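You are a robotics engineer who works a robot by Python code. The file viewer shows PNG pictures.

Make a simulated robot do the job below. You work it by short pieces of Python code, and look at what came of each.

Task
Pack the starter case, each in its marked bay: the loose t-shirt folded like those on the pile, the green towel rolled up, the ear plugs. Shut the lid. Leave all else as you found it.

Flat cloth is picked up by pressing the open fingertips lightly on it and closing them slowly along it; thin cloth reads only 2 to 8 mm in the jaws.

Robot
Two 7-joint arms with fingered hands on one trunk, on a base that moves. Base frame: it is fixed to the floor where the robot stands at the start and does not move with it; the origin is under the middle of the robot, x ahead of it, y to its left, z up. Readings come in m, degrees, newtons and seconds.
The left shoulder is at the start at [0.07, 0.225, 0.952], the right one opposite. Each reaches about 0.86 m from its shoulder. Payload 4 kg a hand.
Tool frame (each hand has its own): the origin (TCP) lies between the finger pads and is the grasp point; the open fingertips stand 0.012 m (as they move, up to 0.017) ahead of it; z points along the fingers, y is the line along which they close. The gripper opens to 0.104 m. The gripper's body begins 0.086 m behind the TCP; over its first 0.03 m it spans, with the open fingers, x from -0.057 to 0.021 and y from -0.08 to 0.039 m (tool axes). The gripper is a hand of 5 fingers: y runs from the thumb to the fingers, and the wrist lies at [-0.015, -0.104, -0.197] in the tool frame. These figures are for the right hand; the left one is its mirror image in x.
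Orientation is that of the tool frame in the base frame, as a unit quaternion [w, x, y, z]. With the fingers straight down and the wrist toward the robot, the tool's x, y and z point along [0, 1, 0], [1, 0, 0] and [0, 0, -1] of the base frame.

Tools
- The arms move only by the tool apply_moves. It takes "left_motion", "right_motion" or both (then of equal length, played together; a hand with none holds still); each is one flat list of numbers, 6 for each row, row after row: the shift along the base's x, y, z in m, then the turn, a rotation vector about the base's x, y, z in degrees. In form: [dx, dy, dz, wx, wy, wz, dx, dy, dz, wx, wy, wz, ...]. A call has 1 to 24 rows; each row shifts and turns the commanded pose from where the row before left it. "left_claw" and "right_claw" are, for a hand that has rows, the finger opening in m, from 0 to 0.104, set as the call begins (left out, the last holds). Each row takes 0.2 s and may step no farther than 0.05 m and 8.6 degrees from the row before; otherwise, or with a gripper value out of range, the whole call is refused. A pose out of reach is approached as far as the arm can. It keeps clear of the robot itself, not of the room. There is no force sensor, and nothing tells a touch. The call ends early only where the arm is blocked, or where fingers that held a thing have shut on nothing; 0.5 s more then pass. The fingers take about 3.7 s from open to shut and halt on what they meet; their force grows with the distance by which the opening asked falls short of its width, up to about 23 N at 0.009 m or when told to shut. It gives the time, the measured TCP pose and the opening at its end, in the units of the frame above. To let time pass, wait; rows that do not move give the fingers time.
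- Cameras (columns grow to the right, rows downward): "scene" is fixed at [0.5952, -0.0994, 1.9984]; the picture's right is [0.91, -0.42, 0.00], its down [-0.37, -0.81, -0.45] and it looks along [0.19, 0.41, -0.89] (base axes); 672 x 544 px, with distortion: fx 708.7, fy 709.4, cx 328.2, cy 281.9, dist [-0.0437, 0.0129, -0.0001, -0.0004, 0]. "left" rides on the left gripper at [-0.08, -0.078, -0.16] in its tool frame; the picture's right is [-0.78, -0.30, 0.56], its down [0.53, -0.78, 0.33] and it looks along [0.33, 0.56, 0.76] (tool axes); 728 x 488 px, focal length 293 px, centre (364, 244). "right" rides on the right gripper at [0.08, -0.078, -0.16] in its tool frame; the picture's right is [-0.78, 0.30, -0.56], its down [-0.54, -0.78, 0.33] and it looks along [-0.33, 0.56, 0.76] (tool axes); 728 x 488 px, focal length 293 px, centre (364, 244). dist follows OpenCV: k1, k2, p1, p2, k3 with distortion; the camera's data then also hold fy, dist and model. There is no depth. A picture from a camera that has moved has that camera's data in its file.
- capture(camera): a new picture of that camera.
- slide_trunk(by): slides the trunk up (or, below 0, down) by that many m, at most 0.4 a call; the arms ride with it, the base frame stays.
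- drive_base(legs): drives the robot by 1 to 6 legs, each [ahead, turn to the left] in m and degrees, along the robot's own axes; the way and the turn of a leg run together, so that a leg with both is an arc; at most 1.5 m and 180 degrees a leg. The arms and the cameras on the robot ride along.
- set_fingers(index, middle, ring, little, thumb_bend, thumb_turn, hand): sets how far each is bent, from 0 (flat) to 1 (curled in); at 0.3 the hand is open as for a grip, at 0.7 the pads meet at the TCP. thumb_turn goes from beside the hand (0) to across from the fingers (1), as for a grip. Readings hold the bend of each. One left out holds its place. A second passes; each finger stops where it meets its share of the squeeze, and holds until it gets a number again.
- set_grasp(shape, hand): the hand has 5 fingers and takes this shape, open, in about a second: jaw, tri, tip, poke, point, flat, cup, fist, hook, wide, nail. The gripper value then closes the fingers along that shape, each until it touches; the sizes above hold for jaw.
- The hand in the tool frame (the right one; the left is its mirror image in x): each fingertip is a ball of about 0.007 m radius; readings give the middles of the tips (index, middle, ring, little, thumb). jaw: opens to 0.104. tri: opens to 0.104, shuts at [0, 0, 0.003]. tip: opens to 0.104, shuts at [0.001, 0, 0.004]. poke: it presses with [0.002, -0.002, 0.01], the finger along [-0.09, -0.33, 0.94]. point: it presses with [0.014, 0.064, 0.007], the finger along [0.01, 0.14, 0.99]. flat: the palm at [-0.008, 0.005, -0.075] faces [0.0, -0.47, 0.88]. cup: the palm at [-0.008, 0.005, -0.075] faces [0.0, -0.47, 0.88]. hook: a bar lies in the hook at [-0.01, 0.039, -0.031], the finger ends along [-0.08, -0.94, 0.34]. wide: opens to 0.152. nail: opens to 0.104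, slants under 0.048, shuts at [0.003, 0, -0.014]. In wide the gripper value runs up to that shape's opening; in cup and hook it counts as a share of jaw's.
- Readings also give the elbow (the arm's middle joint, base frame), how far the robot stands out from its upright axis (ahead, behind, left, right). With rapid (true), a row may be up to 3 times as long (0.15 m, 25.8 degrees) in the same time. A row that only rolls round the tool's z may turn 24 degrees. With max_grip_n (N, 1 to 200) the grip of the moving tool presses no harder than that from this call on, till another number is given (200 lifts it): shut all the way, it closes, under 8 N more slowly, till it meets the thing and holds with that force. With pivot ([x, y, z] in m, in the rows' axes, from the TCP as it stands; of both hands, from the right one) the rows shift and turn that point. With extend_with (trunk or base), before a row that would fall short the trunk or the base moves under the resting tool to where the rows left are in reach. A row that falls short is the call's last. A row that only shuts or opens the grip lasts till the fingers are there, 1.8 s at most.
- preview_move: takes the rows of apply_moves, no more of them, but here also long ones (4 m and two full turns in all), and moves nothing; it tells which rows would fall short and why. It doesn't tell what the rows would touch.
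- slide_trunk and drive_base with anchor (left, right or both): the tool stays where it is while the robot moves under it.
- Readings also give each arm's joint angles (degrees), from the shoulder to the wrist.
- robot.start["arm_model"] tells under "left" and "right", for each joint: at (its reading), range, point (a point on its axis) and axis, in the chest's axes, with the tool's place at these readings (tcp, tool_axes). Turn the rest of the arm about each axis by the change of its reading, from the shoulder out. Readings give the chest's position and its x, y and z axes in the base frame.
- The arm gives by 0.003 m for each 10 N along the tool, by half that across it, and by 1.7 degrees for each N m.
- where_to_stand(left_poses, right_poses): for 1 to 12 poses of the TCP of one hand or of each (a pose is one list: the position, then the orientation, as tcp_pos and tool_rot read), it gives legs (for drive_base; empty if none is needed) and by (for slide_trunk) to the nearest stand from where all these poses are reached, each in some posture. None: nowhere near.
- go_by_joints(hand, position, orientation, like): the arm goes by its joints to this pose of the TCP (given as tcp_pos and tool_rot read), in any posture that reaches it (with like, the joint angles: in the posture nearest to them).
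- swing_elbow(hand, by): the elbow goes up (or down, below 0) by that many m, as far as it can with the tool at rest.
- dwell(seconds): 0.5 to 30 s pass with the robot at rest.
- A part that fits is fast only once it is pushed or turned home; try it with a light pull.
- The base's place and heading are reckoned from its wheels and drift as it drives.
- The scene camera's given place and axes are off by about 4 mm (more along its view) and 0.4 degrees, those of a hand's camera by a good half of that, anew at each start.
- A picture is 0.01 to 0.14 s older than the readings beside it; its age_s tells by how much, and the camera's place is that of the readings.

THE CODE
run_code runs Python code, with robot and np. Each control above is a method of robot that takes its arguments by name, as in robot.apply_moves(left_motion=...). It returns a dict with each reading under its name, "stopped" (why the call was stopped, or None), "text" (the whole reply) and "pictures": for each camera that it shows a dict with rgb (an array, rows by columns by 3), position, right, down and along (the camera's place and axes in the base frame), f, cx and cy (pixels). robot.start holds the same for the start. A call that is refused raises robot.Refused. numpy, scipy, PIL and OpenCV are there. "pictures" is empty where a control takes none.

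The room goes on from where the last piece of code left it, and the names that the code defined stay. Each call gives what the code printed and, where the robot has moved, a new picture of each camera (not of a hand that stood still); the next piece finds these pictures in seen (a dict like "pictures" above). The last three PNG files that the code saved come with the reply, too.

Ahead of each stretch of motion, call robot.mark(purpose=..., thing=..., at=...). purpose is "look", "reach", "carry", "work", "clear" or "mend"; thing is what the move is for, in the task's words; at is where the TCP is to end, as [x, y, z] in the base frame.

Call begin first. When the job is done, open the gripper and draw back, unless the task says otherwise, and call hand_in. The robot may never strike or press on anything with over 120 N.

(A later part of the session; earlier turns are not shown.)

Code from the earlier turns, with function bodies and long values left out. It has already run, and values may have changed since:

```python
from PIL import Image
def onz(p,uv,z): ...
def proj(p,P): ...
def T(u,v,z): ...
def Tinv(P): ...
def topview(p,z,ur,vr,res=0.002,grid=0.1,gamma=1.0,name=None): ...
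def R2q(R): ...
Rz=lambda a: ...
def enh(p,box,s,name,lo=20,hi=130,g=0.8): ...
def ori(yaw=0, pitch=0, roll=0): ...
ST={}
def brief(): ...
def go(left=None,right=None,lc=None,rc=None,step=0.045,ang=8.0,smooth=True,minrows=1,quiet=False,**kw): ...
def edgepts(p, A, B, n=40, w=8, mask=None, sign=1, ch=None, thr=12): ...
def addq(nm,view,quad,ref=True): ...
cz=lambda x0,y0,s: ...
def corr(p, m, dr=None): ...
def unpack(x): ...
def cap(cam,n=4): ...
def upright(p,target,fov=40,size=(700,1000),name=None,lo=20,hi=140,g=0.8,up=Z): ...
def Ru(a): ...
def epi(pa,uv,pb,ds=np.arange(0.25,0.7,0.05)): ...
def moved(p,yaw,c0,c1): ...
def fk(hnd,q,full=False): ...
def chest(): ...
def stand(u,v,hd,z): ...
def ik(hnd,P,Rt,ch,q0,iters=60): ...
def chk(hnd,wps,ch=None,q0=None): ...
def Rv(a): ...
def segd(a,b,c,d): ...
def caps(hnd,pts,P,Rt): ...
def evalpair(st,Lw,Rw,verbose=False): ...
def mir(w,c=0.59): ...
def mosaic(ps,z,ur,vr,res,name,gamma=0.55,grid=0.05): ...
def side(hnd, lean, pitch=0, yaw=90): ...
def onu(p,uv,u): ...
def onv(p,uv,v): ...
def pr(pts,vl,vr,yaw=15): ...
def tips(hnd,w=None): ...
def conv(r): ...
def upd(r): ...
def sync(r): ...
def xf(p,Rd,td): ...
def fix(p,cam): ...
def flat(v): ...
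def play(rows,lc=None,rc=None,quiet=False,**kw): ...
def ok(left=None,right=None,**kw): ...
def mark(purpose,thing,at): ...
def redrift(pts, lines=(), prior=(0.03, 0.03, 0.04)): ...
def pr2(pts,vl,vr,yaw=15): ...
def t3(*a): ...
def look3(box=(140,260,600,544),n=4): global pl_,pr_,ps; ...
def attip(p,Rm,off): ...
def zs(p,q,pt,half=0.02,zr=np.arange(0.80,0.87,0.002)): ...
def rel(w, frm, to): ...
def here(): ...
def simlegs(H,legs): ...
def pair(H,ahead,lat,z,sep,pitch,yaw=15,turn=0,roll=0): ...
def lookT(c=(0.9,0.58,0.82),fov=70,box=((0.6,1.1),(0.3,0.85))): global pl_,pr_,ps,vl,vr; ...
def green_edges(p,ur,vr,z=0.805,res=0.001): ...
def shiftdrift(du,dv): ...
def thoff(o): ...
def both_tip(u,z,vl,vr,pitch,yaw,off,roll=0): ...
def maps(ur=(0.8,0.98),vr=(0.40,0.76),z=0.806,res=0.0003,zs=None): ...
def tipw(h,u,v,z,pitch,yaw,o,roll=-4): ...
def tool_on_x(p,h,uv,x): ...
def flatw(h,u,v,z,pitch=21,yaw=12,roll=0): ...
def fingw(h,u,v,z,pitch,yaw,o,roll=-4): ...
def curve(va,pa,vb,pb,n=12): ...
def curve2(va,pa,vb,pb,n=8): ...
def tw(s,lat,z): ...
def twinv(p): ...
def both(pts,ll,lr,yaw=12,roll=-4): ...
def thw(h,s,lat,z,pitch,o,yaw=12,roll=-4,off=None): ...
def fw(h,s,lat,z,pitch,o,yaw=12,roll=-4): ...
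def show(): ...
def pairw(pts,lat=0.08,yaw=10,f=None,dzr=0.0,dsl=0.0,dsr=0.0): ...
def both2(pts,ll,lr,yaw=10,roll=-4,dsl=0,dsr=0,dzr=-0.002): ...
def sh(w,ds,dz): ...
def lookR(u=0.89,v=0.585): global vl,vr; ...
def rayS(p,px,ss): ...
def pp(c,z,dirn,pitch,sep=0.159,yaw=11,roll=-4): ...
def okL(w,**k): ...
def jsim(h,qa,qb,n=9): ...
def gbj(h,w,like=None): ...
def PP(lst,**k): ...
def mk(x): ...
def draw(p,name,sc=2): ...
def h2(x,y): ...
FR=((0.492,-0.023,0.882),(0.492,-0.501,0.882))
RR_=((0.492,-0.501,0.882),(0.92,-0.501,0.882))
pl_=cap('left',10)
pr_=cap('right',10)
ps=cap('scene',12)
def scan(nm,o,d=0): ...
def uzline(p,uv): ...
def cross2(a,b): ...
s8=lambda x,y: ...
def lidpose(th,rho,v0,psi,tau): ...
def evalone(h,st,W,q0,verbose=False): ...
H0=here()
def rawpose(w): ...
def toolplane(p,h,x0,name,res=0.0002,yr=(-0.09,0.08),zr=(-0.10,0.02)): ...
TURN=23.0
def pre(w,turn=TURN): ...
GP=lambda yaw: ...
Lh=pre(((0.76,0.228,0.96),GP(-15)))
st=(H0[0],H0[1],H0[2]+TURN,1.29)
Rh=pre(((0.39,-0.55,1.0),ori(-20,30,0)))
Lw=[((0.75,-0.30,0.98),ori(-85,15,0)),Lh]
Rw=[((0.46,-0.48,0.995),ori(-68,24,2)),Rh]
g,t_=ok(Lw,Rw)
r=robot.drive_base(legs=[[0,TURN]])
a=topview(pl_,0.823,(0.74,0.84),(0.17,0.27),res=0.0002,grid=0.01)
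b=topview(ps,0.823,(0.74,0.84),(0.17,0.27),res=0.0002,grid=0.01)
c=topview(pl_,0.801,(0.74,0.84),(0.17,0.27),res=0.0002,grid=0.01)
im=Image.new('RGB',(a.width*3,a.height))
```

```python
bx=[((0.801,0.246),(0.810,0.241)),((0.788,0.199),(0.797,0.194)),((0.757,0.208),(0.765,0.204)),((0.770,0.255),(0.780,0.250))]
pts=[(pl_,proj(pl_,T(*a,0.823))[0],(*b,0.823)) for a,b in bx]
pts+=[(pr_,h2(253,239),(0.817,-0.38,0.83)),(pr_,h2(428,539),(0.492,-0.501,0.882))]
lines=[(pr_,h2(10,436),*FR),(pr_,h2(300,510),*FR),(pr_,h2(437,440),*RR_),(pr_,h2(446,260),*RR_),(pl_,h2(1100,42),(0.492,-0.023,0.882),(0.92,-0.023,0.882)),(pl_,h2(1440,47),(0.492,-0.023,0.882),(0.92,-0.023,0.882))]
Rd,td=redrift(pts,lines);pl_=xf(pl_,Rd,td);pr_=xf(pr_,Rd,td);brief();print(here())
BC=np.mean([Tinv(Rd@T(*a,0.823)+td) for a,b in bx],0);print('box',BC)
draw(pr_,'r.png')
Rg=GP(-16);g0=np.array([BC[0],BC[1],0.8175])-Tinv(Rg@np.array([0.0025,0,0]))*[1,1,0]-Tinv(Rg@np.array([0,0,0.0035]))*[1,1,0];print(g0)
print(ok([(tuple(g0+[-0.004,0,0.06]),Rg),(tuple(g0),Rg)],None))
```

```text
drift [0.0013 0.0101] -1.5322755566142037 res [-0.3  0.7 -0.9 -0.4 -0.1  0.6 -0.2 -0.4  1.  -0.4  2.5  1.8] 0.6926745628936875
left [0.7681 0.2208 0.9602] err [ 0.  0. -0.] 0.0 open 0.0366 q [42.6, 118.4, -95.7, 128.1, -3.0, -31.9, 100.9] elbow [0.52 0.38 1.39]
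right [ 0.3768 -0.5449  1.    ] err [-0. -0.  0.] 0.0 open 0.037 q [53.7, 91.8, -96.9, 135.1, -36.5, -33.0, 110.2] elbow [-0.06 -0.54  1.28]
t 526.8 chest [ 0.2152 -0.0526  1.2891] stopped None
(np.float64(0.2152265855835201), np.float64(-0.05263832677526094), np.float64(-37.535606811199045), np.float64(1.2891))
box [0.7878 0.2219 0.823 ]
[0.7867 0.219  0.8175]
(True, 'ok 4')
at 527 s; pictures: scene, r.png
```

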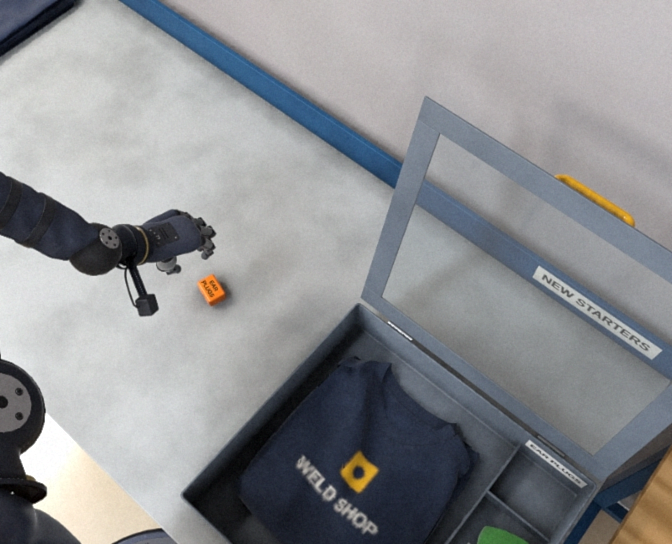

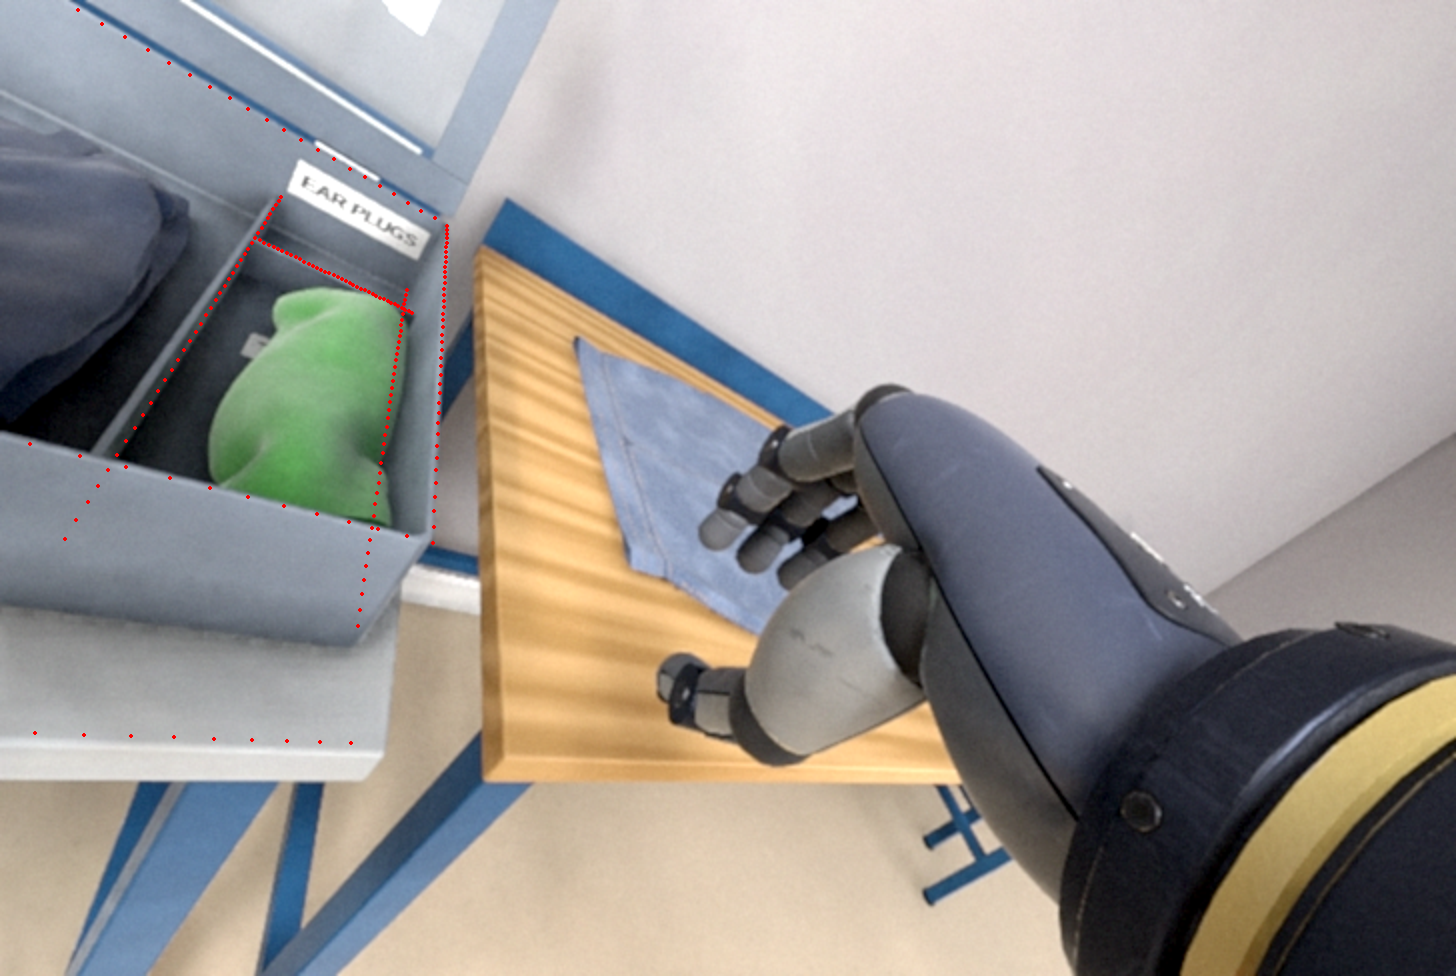

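```python
mark('reach','ear plugs',tuple(g0))
r=robot.set_grasp(shape='tri',hand='left');upd(r);print(ST['left_fingertips'],ST['left_bend'])
go([(tuple(g0+[-0.002,0,0.055]),Rg),(tuple(g0),Rg)],None,lc=0.052,minrows=10)
print(tips('left'))
look3((140,220,420,420))
```

```text
[[-0.0092, 0.0572, 0.0026], [0.0092, 0.058, 0.0039], [0.0249, -0.0067, -0.0497], [0.0376, -0.0096, -0.0564], [0.0002, -0.0593, 0.0019]] [0.31, 0.31, 0.92, 0.93, 0.33, 0.97]
left [0.7866 0.2197 0.8175] err [-0.0001  0.0007  0.    ] 0.2 open 0.0513 q [46.9, 93.9, -114.4, 107.4, -24.1, -39.0, 124.7] elbow [0.6  0.35 1.29]
right [ 0.377  -0.5445  1.0003] err [0.0002 0.0004 0.0003] 0.2 open 0.037 q [53.7, 91.8, -96.9, 135.1, -36.5, -33.0, 110.2] elbow [-0.06 -0.54  1.28]
t 530.2 chest [ 0.2154 -0.0521  1.2891] stopped None
[[0.817 0.203 0.816]
 [0.82  0.22  0.817]
 [0.779 0.237 0.875]
 [0.78  0.248 0.884]
 [0.754 0.23  0.811]]
at 530 s; pictures: scene, left, s.png, l.png, r.png
```

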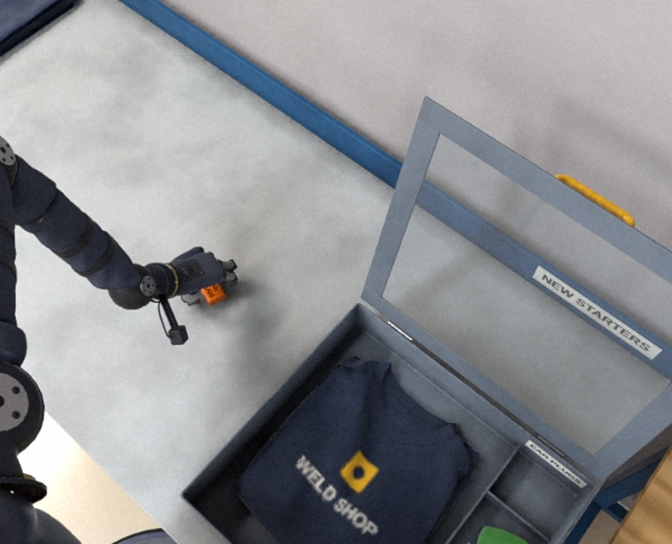

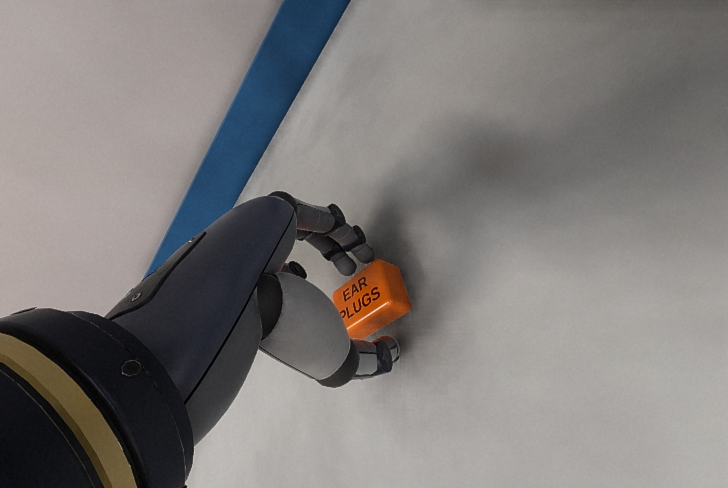

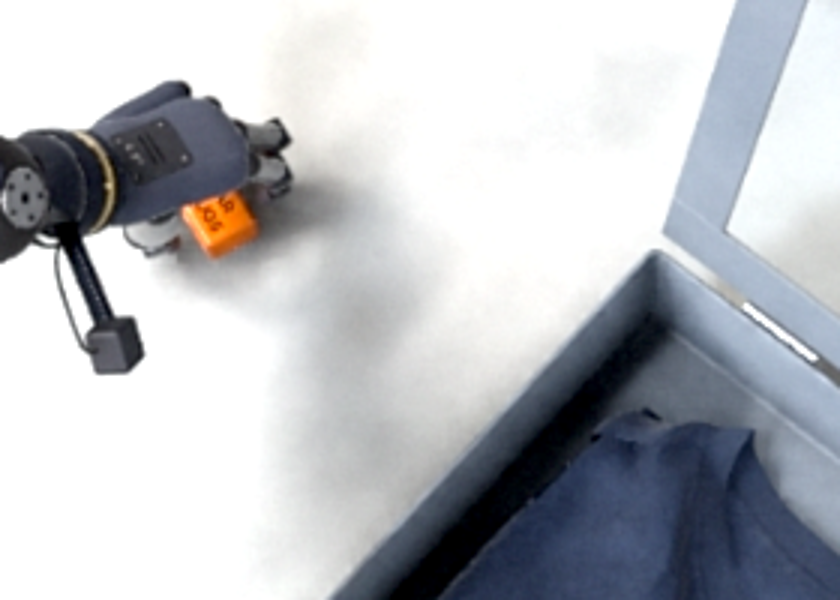

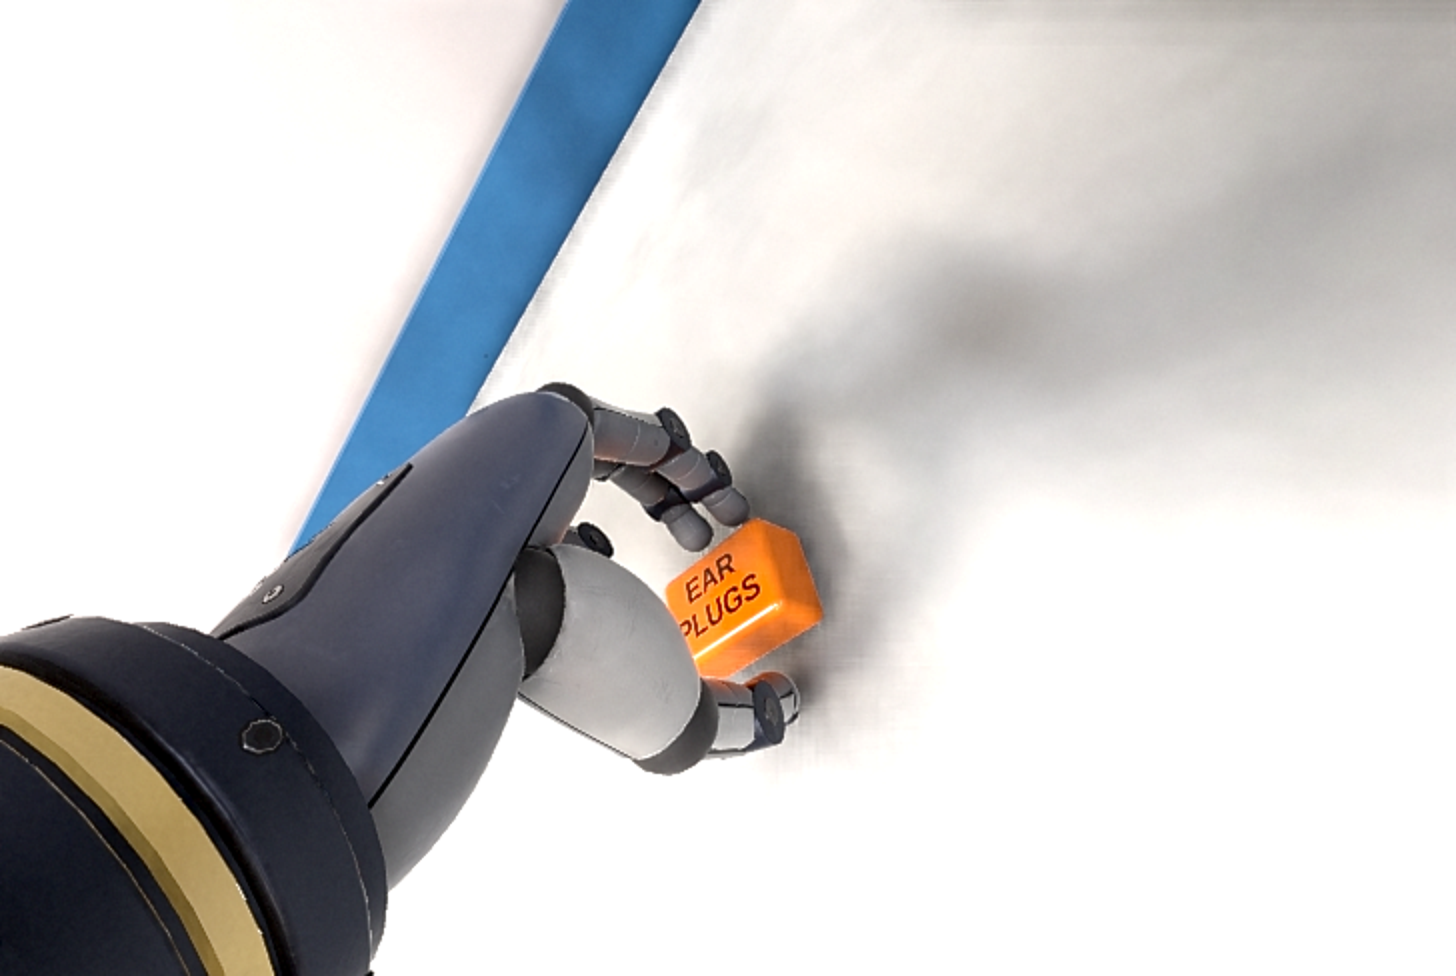

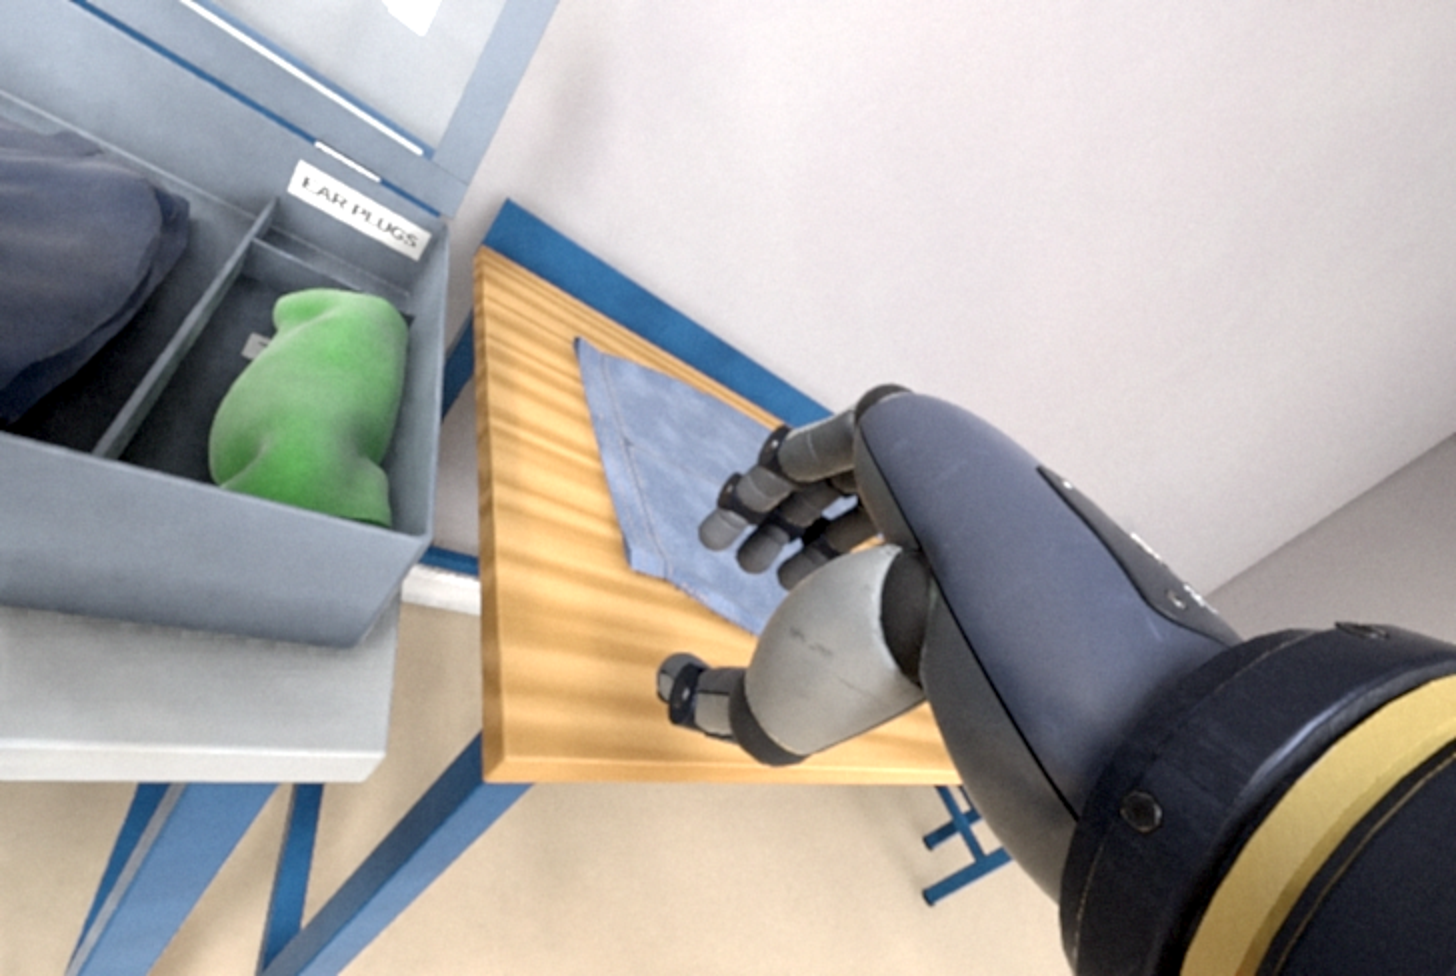

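```python
g1=g0+[0.0005,0.001,-0.002]
go([(tuple(g1),Rg)],None,lc=0.0,minrows=8,max_grip_n=4)
print(tips('left'),ST['left_bend'])
pl_=cap('left',4);enh(pl_,(240,160,480,400),4,'l.png',10,200)
```

```text
left [0.7873 0.2199 0.8169] err [ 0.0001 -0.0001  0.0014] 0.2 open 0.0329 q [46.8, 93.8, -114.4, 107.1, -24.2, -38.8, 124.9] elbow [0.6  0.35 1.29]
right [ 0.3767 -0.5447  1.0002] err [-0.0001  0.0003  0.0002] 0.1 open 0.037 q [53.7, 91.8, -96.9, 135.1, -36.5, -33.0, 110.2] elbow [-0.06 -0.54  1.28]
t 532.9 chest [ 0.215  -0.0524  1.2891] stopped None
[[0.807 0.207 0.814]
 [0.811 0.222 0.816]
 [0.78  0.236 0.882]
 [0.781 0.247 0.889]
 [0.764 0.227 0.812]] [0.58, 0.59, 0.99, 1.0, 0.57, 1.0]
at 533 s; pictures: scene, left, l.png
```

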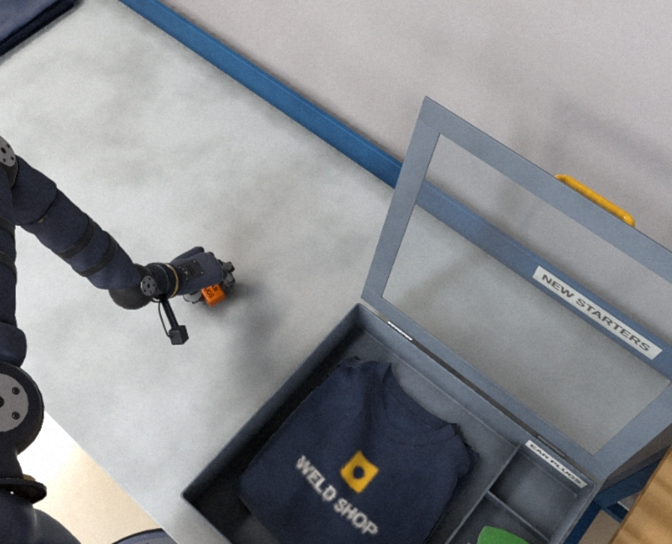

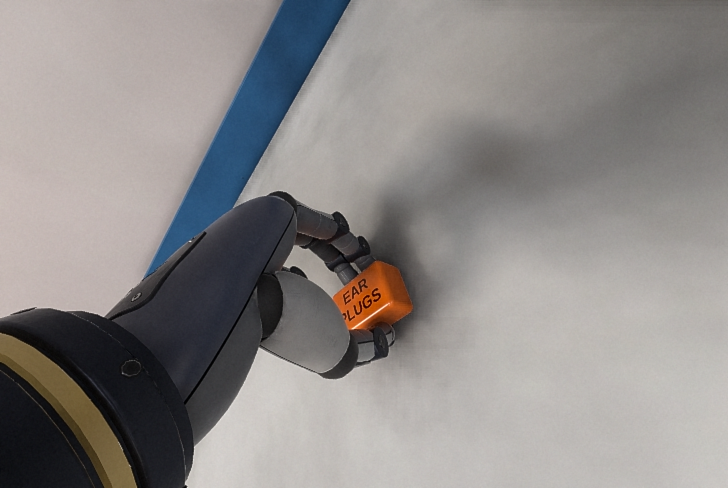

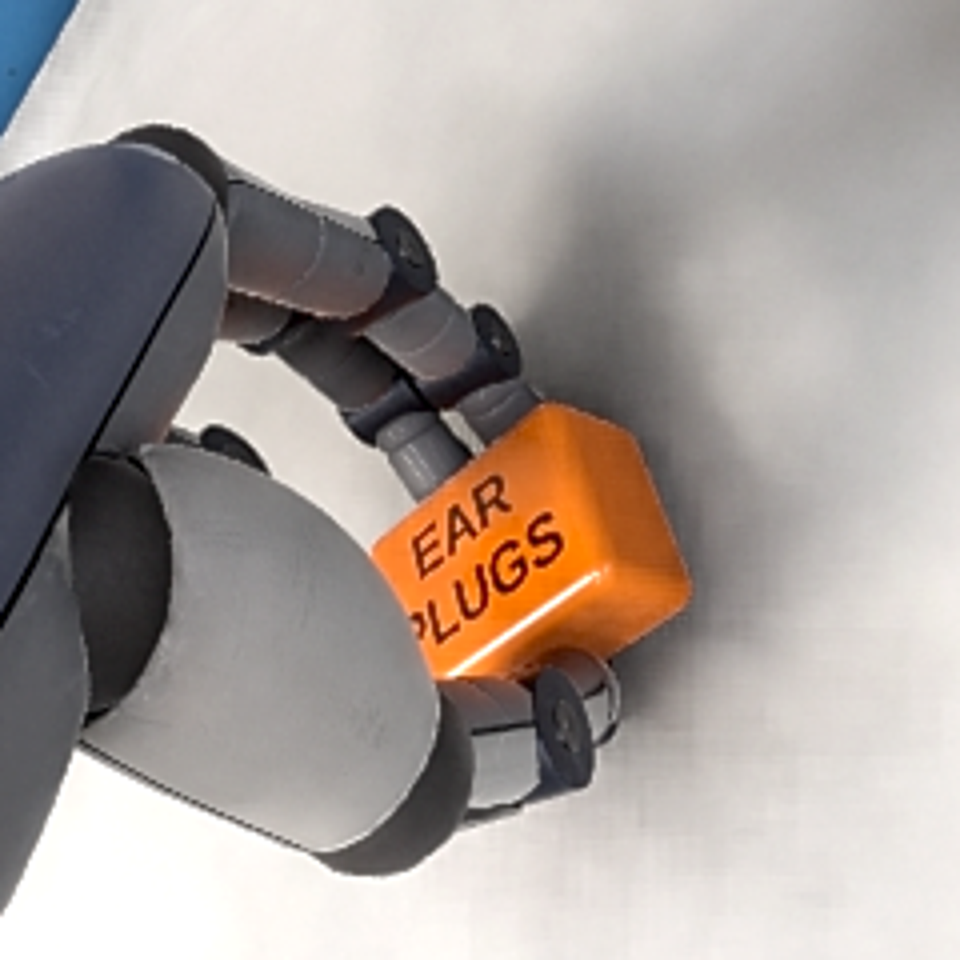

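```python
Lw=[((0.787,0.215,0.87),Rg),((0.79,0.08,0.95),GP(-38)),((0.80,-0.22,0.96),GP(-70)),((0.852,-0.44,0.93),GP(-90))]
print(ok(Lw,None,step=0.04,ang=6));print(ok(Lw+[((0.857,-0.44,0.819),GP(-90))],None,step=0.04,ang=6))
print(evalone('left',here(),Lw+[((0.857,-0.44,0.819),GP(-90))],ST['left_joint angles'],True))
```

```text
(True, 'ok 19')
(False, 'left hand would fall short: row 22 (row 22: the arm is stretched; short by 0.025 m and 0.0 degrees; the last pose is in reach with the trunk moved by -0.05 m; with extend_with the robot looks for a pl')
[  44.  102. -104.  115.  -15.  -36.  114.] 0.0 0.0 elbow [0.58 0.37 1.32] wrist [0.67 0.23 1.06]
[ 38. 102. -80. 128.  11. -33.  76.] 0.0 0.0 elbow [0.58 0.36 1.33] wrist [0.68 0.14 1.14]
[ 51.  56. -66. 107.  44. -50.  21.] 0.0 0.0 elbow [0.69 0.19 1.17] wrist [ 0.74 -0.11  1.15]
[ 66.  14. -69.  43.  78. -42. -36.] 0.0 0.0 elbow [ 0.68 -0.05  1.16] wrist [ 0.83 -0.32  1.12]
[ 59.   1. -50.  16.  79. -34. -66.] 0.013 0.8 elbow [ 0.63 -0.1   1.13] wrist [ 0.82 -0.31  1.01]
(np.float64(0.013), 14, np.float64(1.13), array([ 58.6507,   0.6486, -50.1042,  16.0204,  79.1947, -34.3368, -65.7978]))
at 533 s; pictures: scene
```

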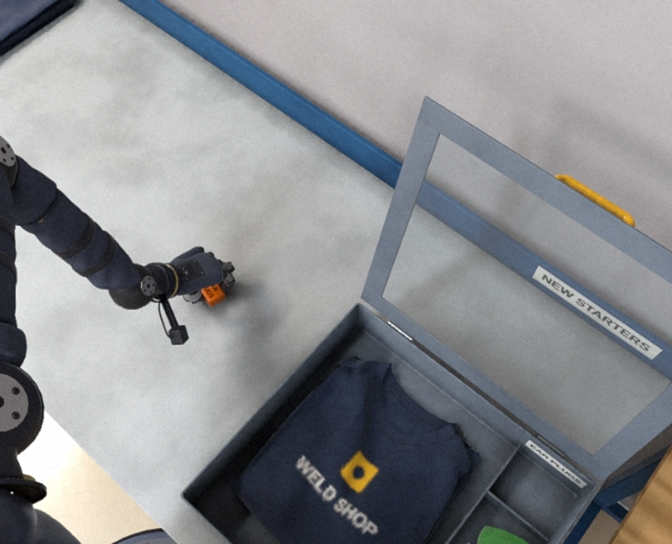

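```python
mark('carry','ear plugs',(0.857,-0.44,0.819))
Lw=[((0.787,0.215,0.87),Rg),((0.79,0.08,0.95),GP(-38)),((0.80,-0.22,0.975),GP(-70)),((0.855,-0.44,0.97),GP(-90))]
go(Lw,None,step=0.04,ang=6)
look3((380,380,672,544));draw(pl_,'l.png');draw(pr_,'r.png')
```

```text
left [ 0.8554 -0.4397  0.9693] err [ 0.0004  0.0003 -0.0007] 0.4 open 0.0331 q [69.5, 16.7, -70.5, 48.0, 78.5, -44.4, -32.1] elbow [ 0.7  -0.04  1.18]
right [ 0.3771 -0.5442  1.0004] err [0.0004 0.0007 0.0004] 0.2 open 0.037 q [53.7, 91.8, -96.9, 135.1, -36.5, -33.0, 110.2] elbow [-0.06 -0.54  1.28]
t 537.8 chest [ 0.2156 -0.0519  1.289 ] stopped None
at 538 s; pictures: scene, left, s.png, l.png, r.png
```

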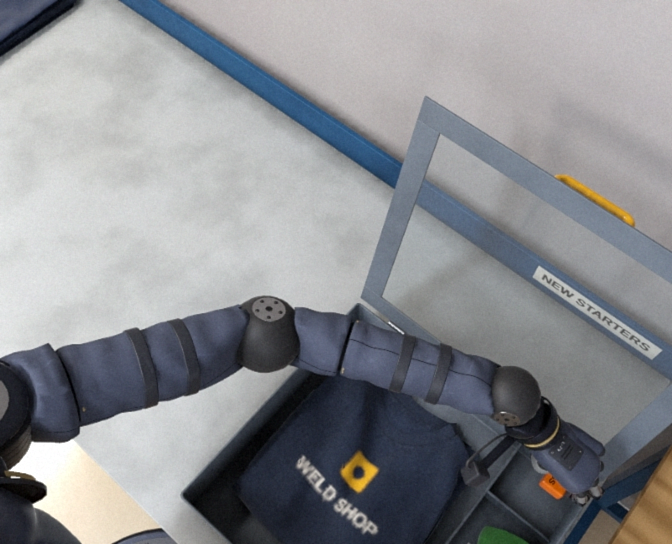

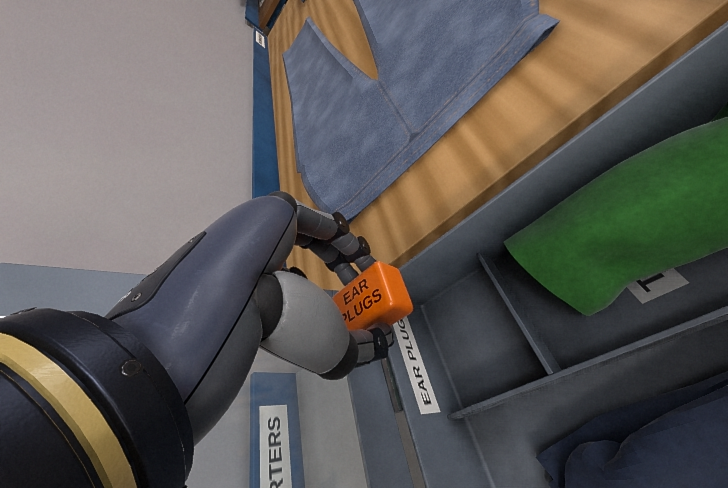

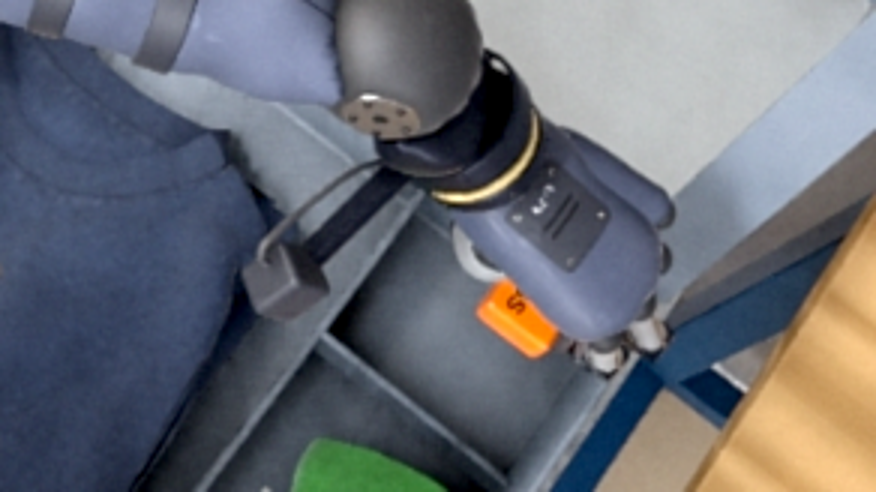

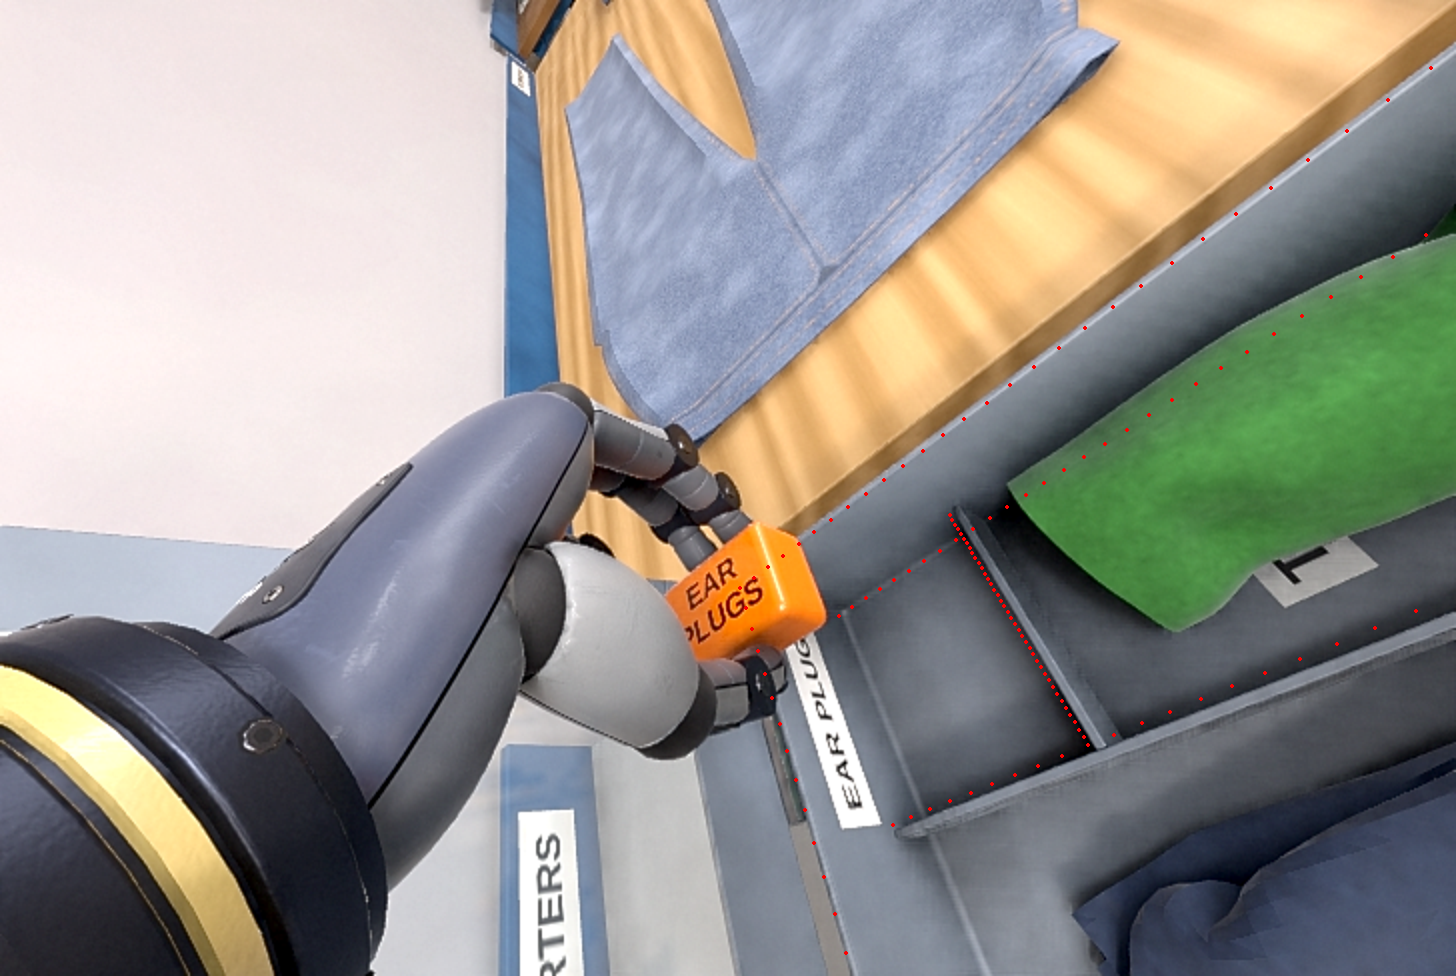

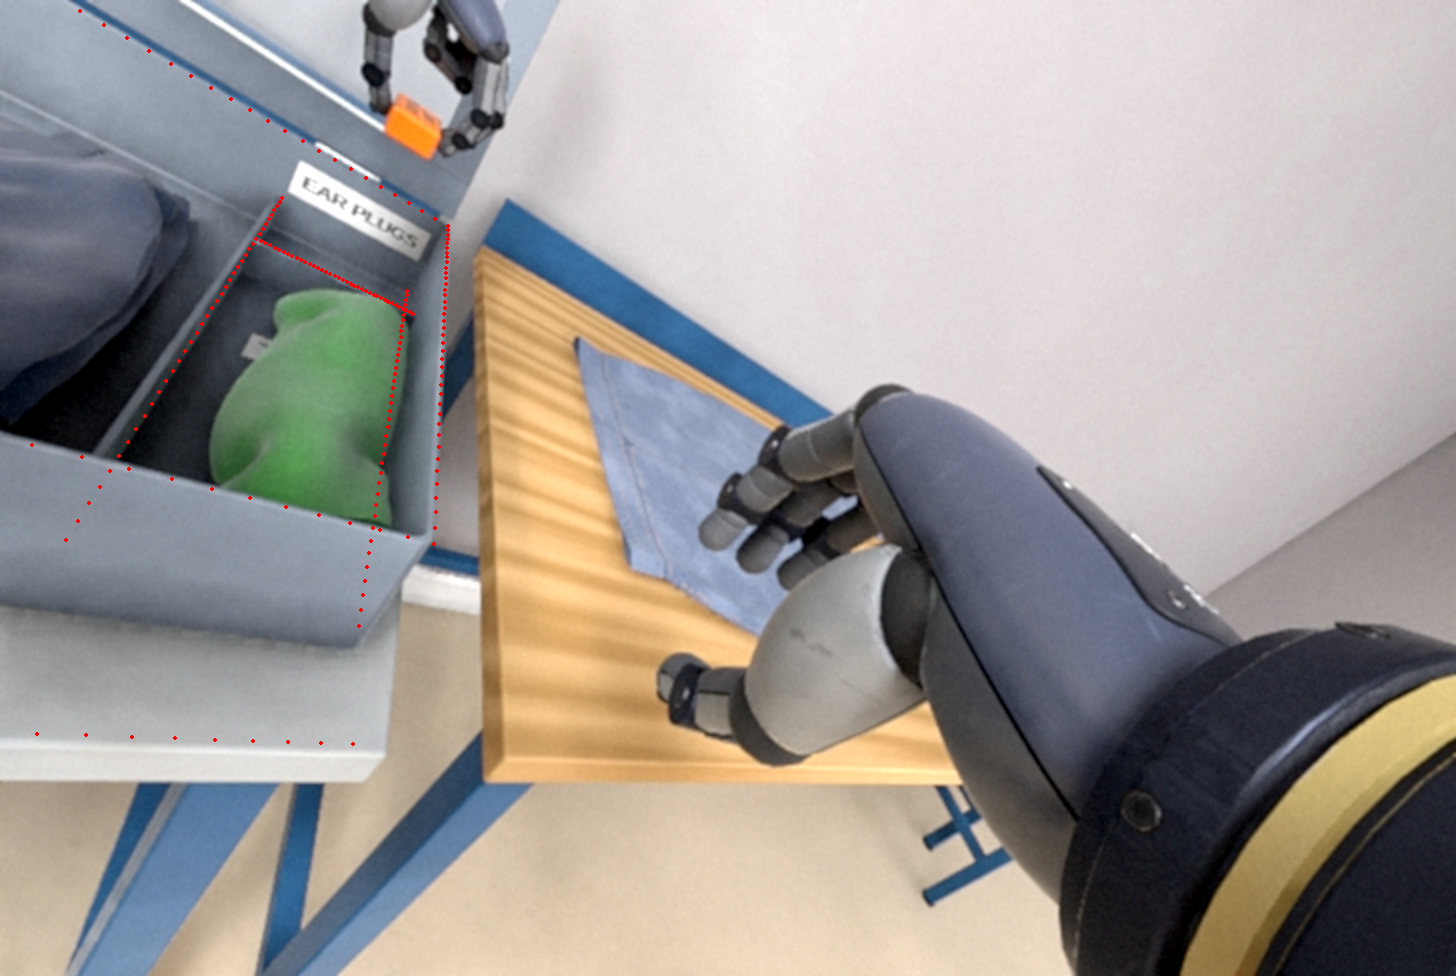

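```python
print([Tinv(onz(pl_,h2(*xy),z)).round(4) for xy,z in(((845,614),0.803),((900,833),0.83),((1102,745),0.83),((957,510),0.83),((1000,392),0.882))])
r=robot.slide_trunk(by=-0.085);sync(r);brief()
Lw=[((0.853,-0.438,0.85),GP(-90)),((0.853,-0.438,0.826),GP(-90))]
g,t_=ok(Lw+[((0.853,-0.438,0.8175),GP(-90))],None,step=0.015);print(t_);assert g
go(Lw,None,step=0.016)
go([((0.853,-0.438,0.8178),GP(-90))],None,minrows=2)
look3((380,380,672,544))
```

```text
[array([ 0.9088, -0.4939,  0.803 ]), array([ 0.9108, -0.376 ,  0.83  ]), array([ 0.8125, -0.3783,  0.83  ]), array([ 0.8124, -0.4953,  0.83  ]), array([ 0.7598, -0.5012,  0.882 ])]
left [ 0.8555 -0.4396  0.8849] err [0. 0. 0.] 0.0 open 0.0331 q [69.8, 16.8, -71.3, 47.8, 79.3, -44.1, -32.2] elbow [ 0.7  -0.04  1.1 ]
right [ 0.3765 -0.5448  0.9159] err [0. 0. 0.] 0.0 open 0.037 q [59.4, 91.8, -102.6, 135.0, -36.5, -32.9, 110.1] elbow [-0.07 -0.54  1.2 ]
t 539.5 chest [ 0.2152 -0.0519  1.2048] stopped None
ok 5
left [ 0.8531 -0.4383  0.8259] err [ 0.0001 -0.0003 -0.0001] 0.4 open 0.0331 q [65.1, 13.1, -69.7, 40.2, 80.2, -39.8, -38.6] elbow [ 0.68 -0.06  1.07]
right [ 0.3768 -0.5448  0.915 ] err [ 0.0003 -0.0001 -0.0009] 0.1 open 0.037 q [59.3, 91.7, -102.7, 134.9, -36.7, -32.9, 110.2] elbow [-0.06 -0.54  1.2 ]
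t 541.2 chest [ 0.2155 -0.0524  1.2049] stopped None
left [ 0.8528 -0.4384  0.8206] err [-0.0002 -0.0004  0.0028] 0.3 open 0.0308 q [64.7, 12.4, -69.3, 38.8, 80.6, -39.2, -40.0] elbow [ 0.68 -0.06  1.07]
right [ 0.3762 -0.5443  0.9155] err [-0.0003  0.0005 -0.0004] 0.0 open 0.037 q [59.3, 91.7, -102.7, 134.9, -36.7, -33.0, 110.2] elbow [-0.06 -0.54  1.2 ]
t 541.9 chest [ 0.2146 -0.0517  1.205 ] stopped None
at 542 s; pictures: scene, right, left, s.png, l.png, r.png
```

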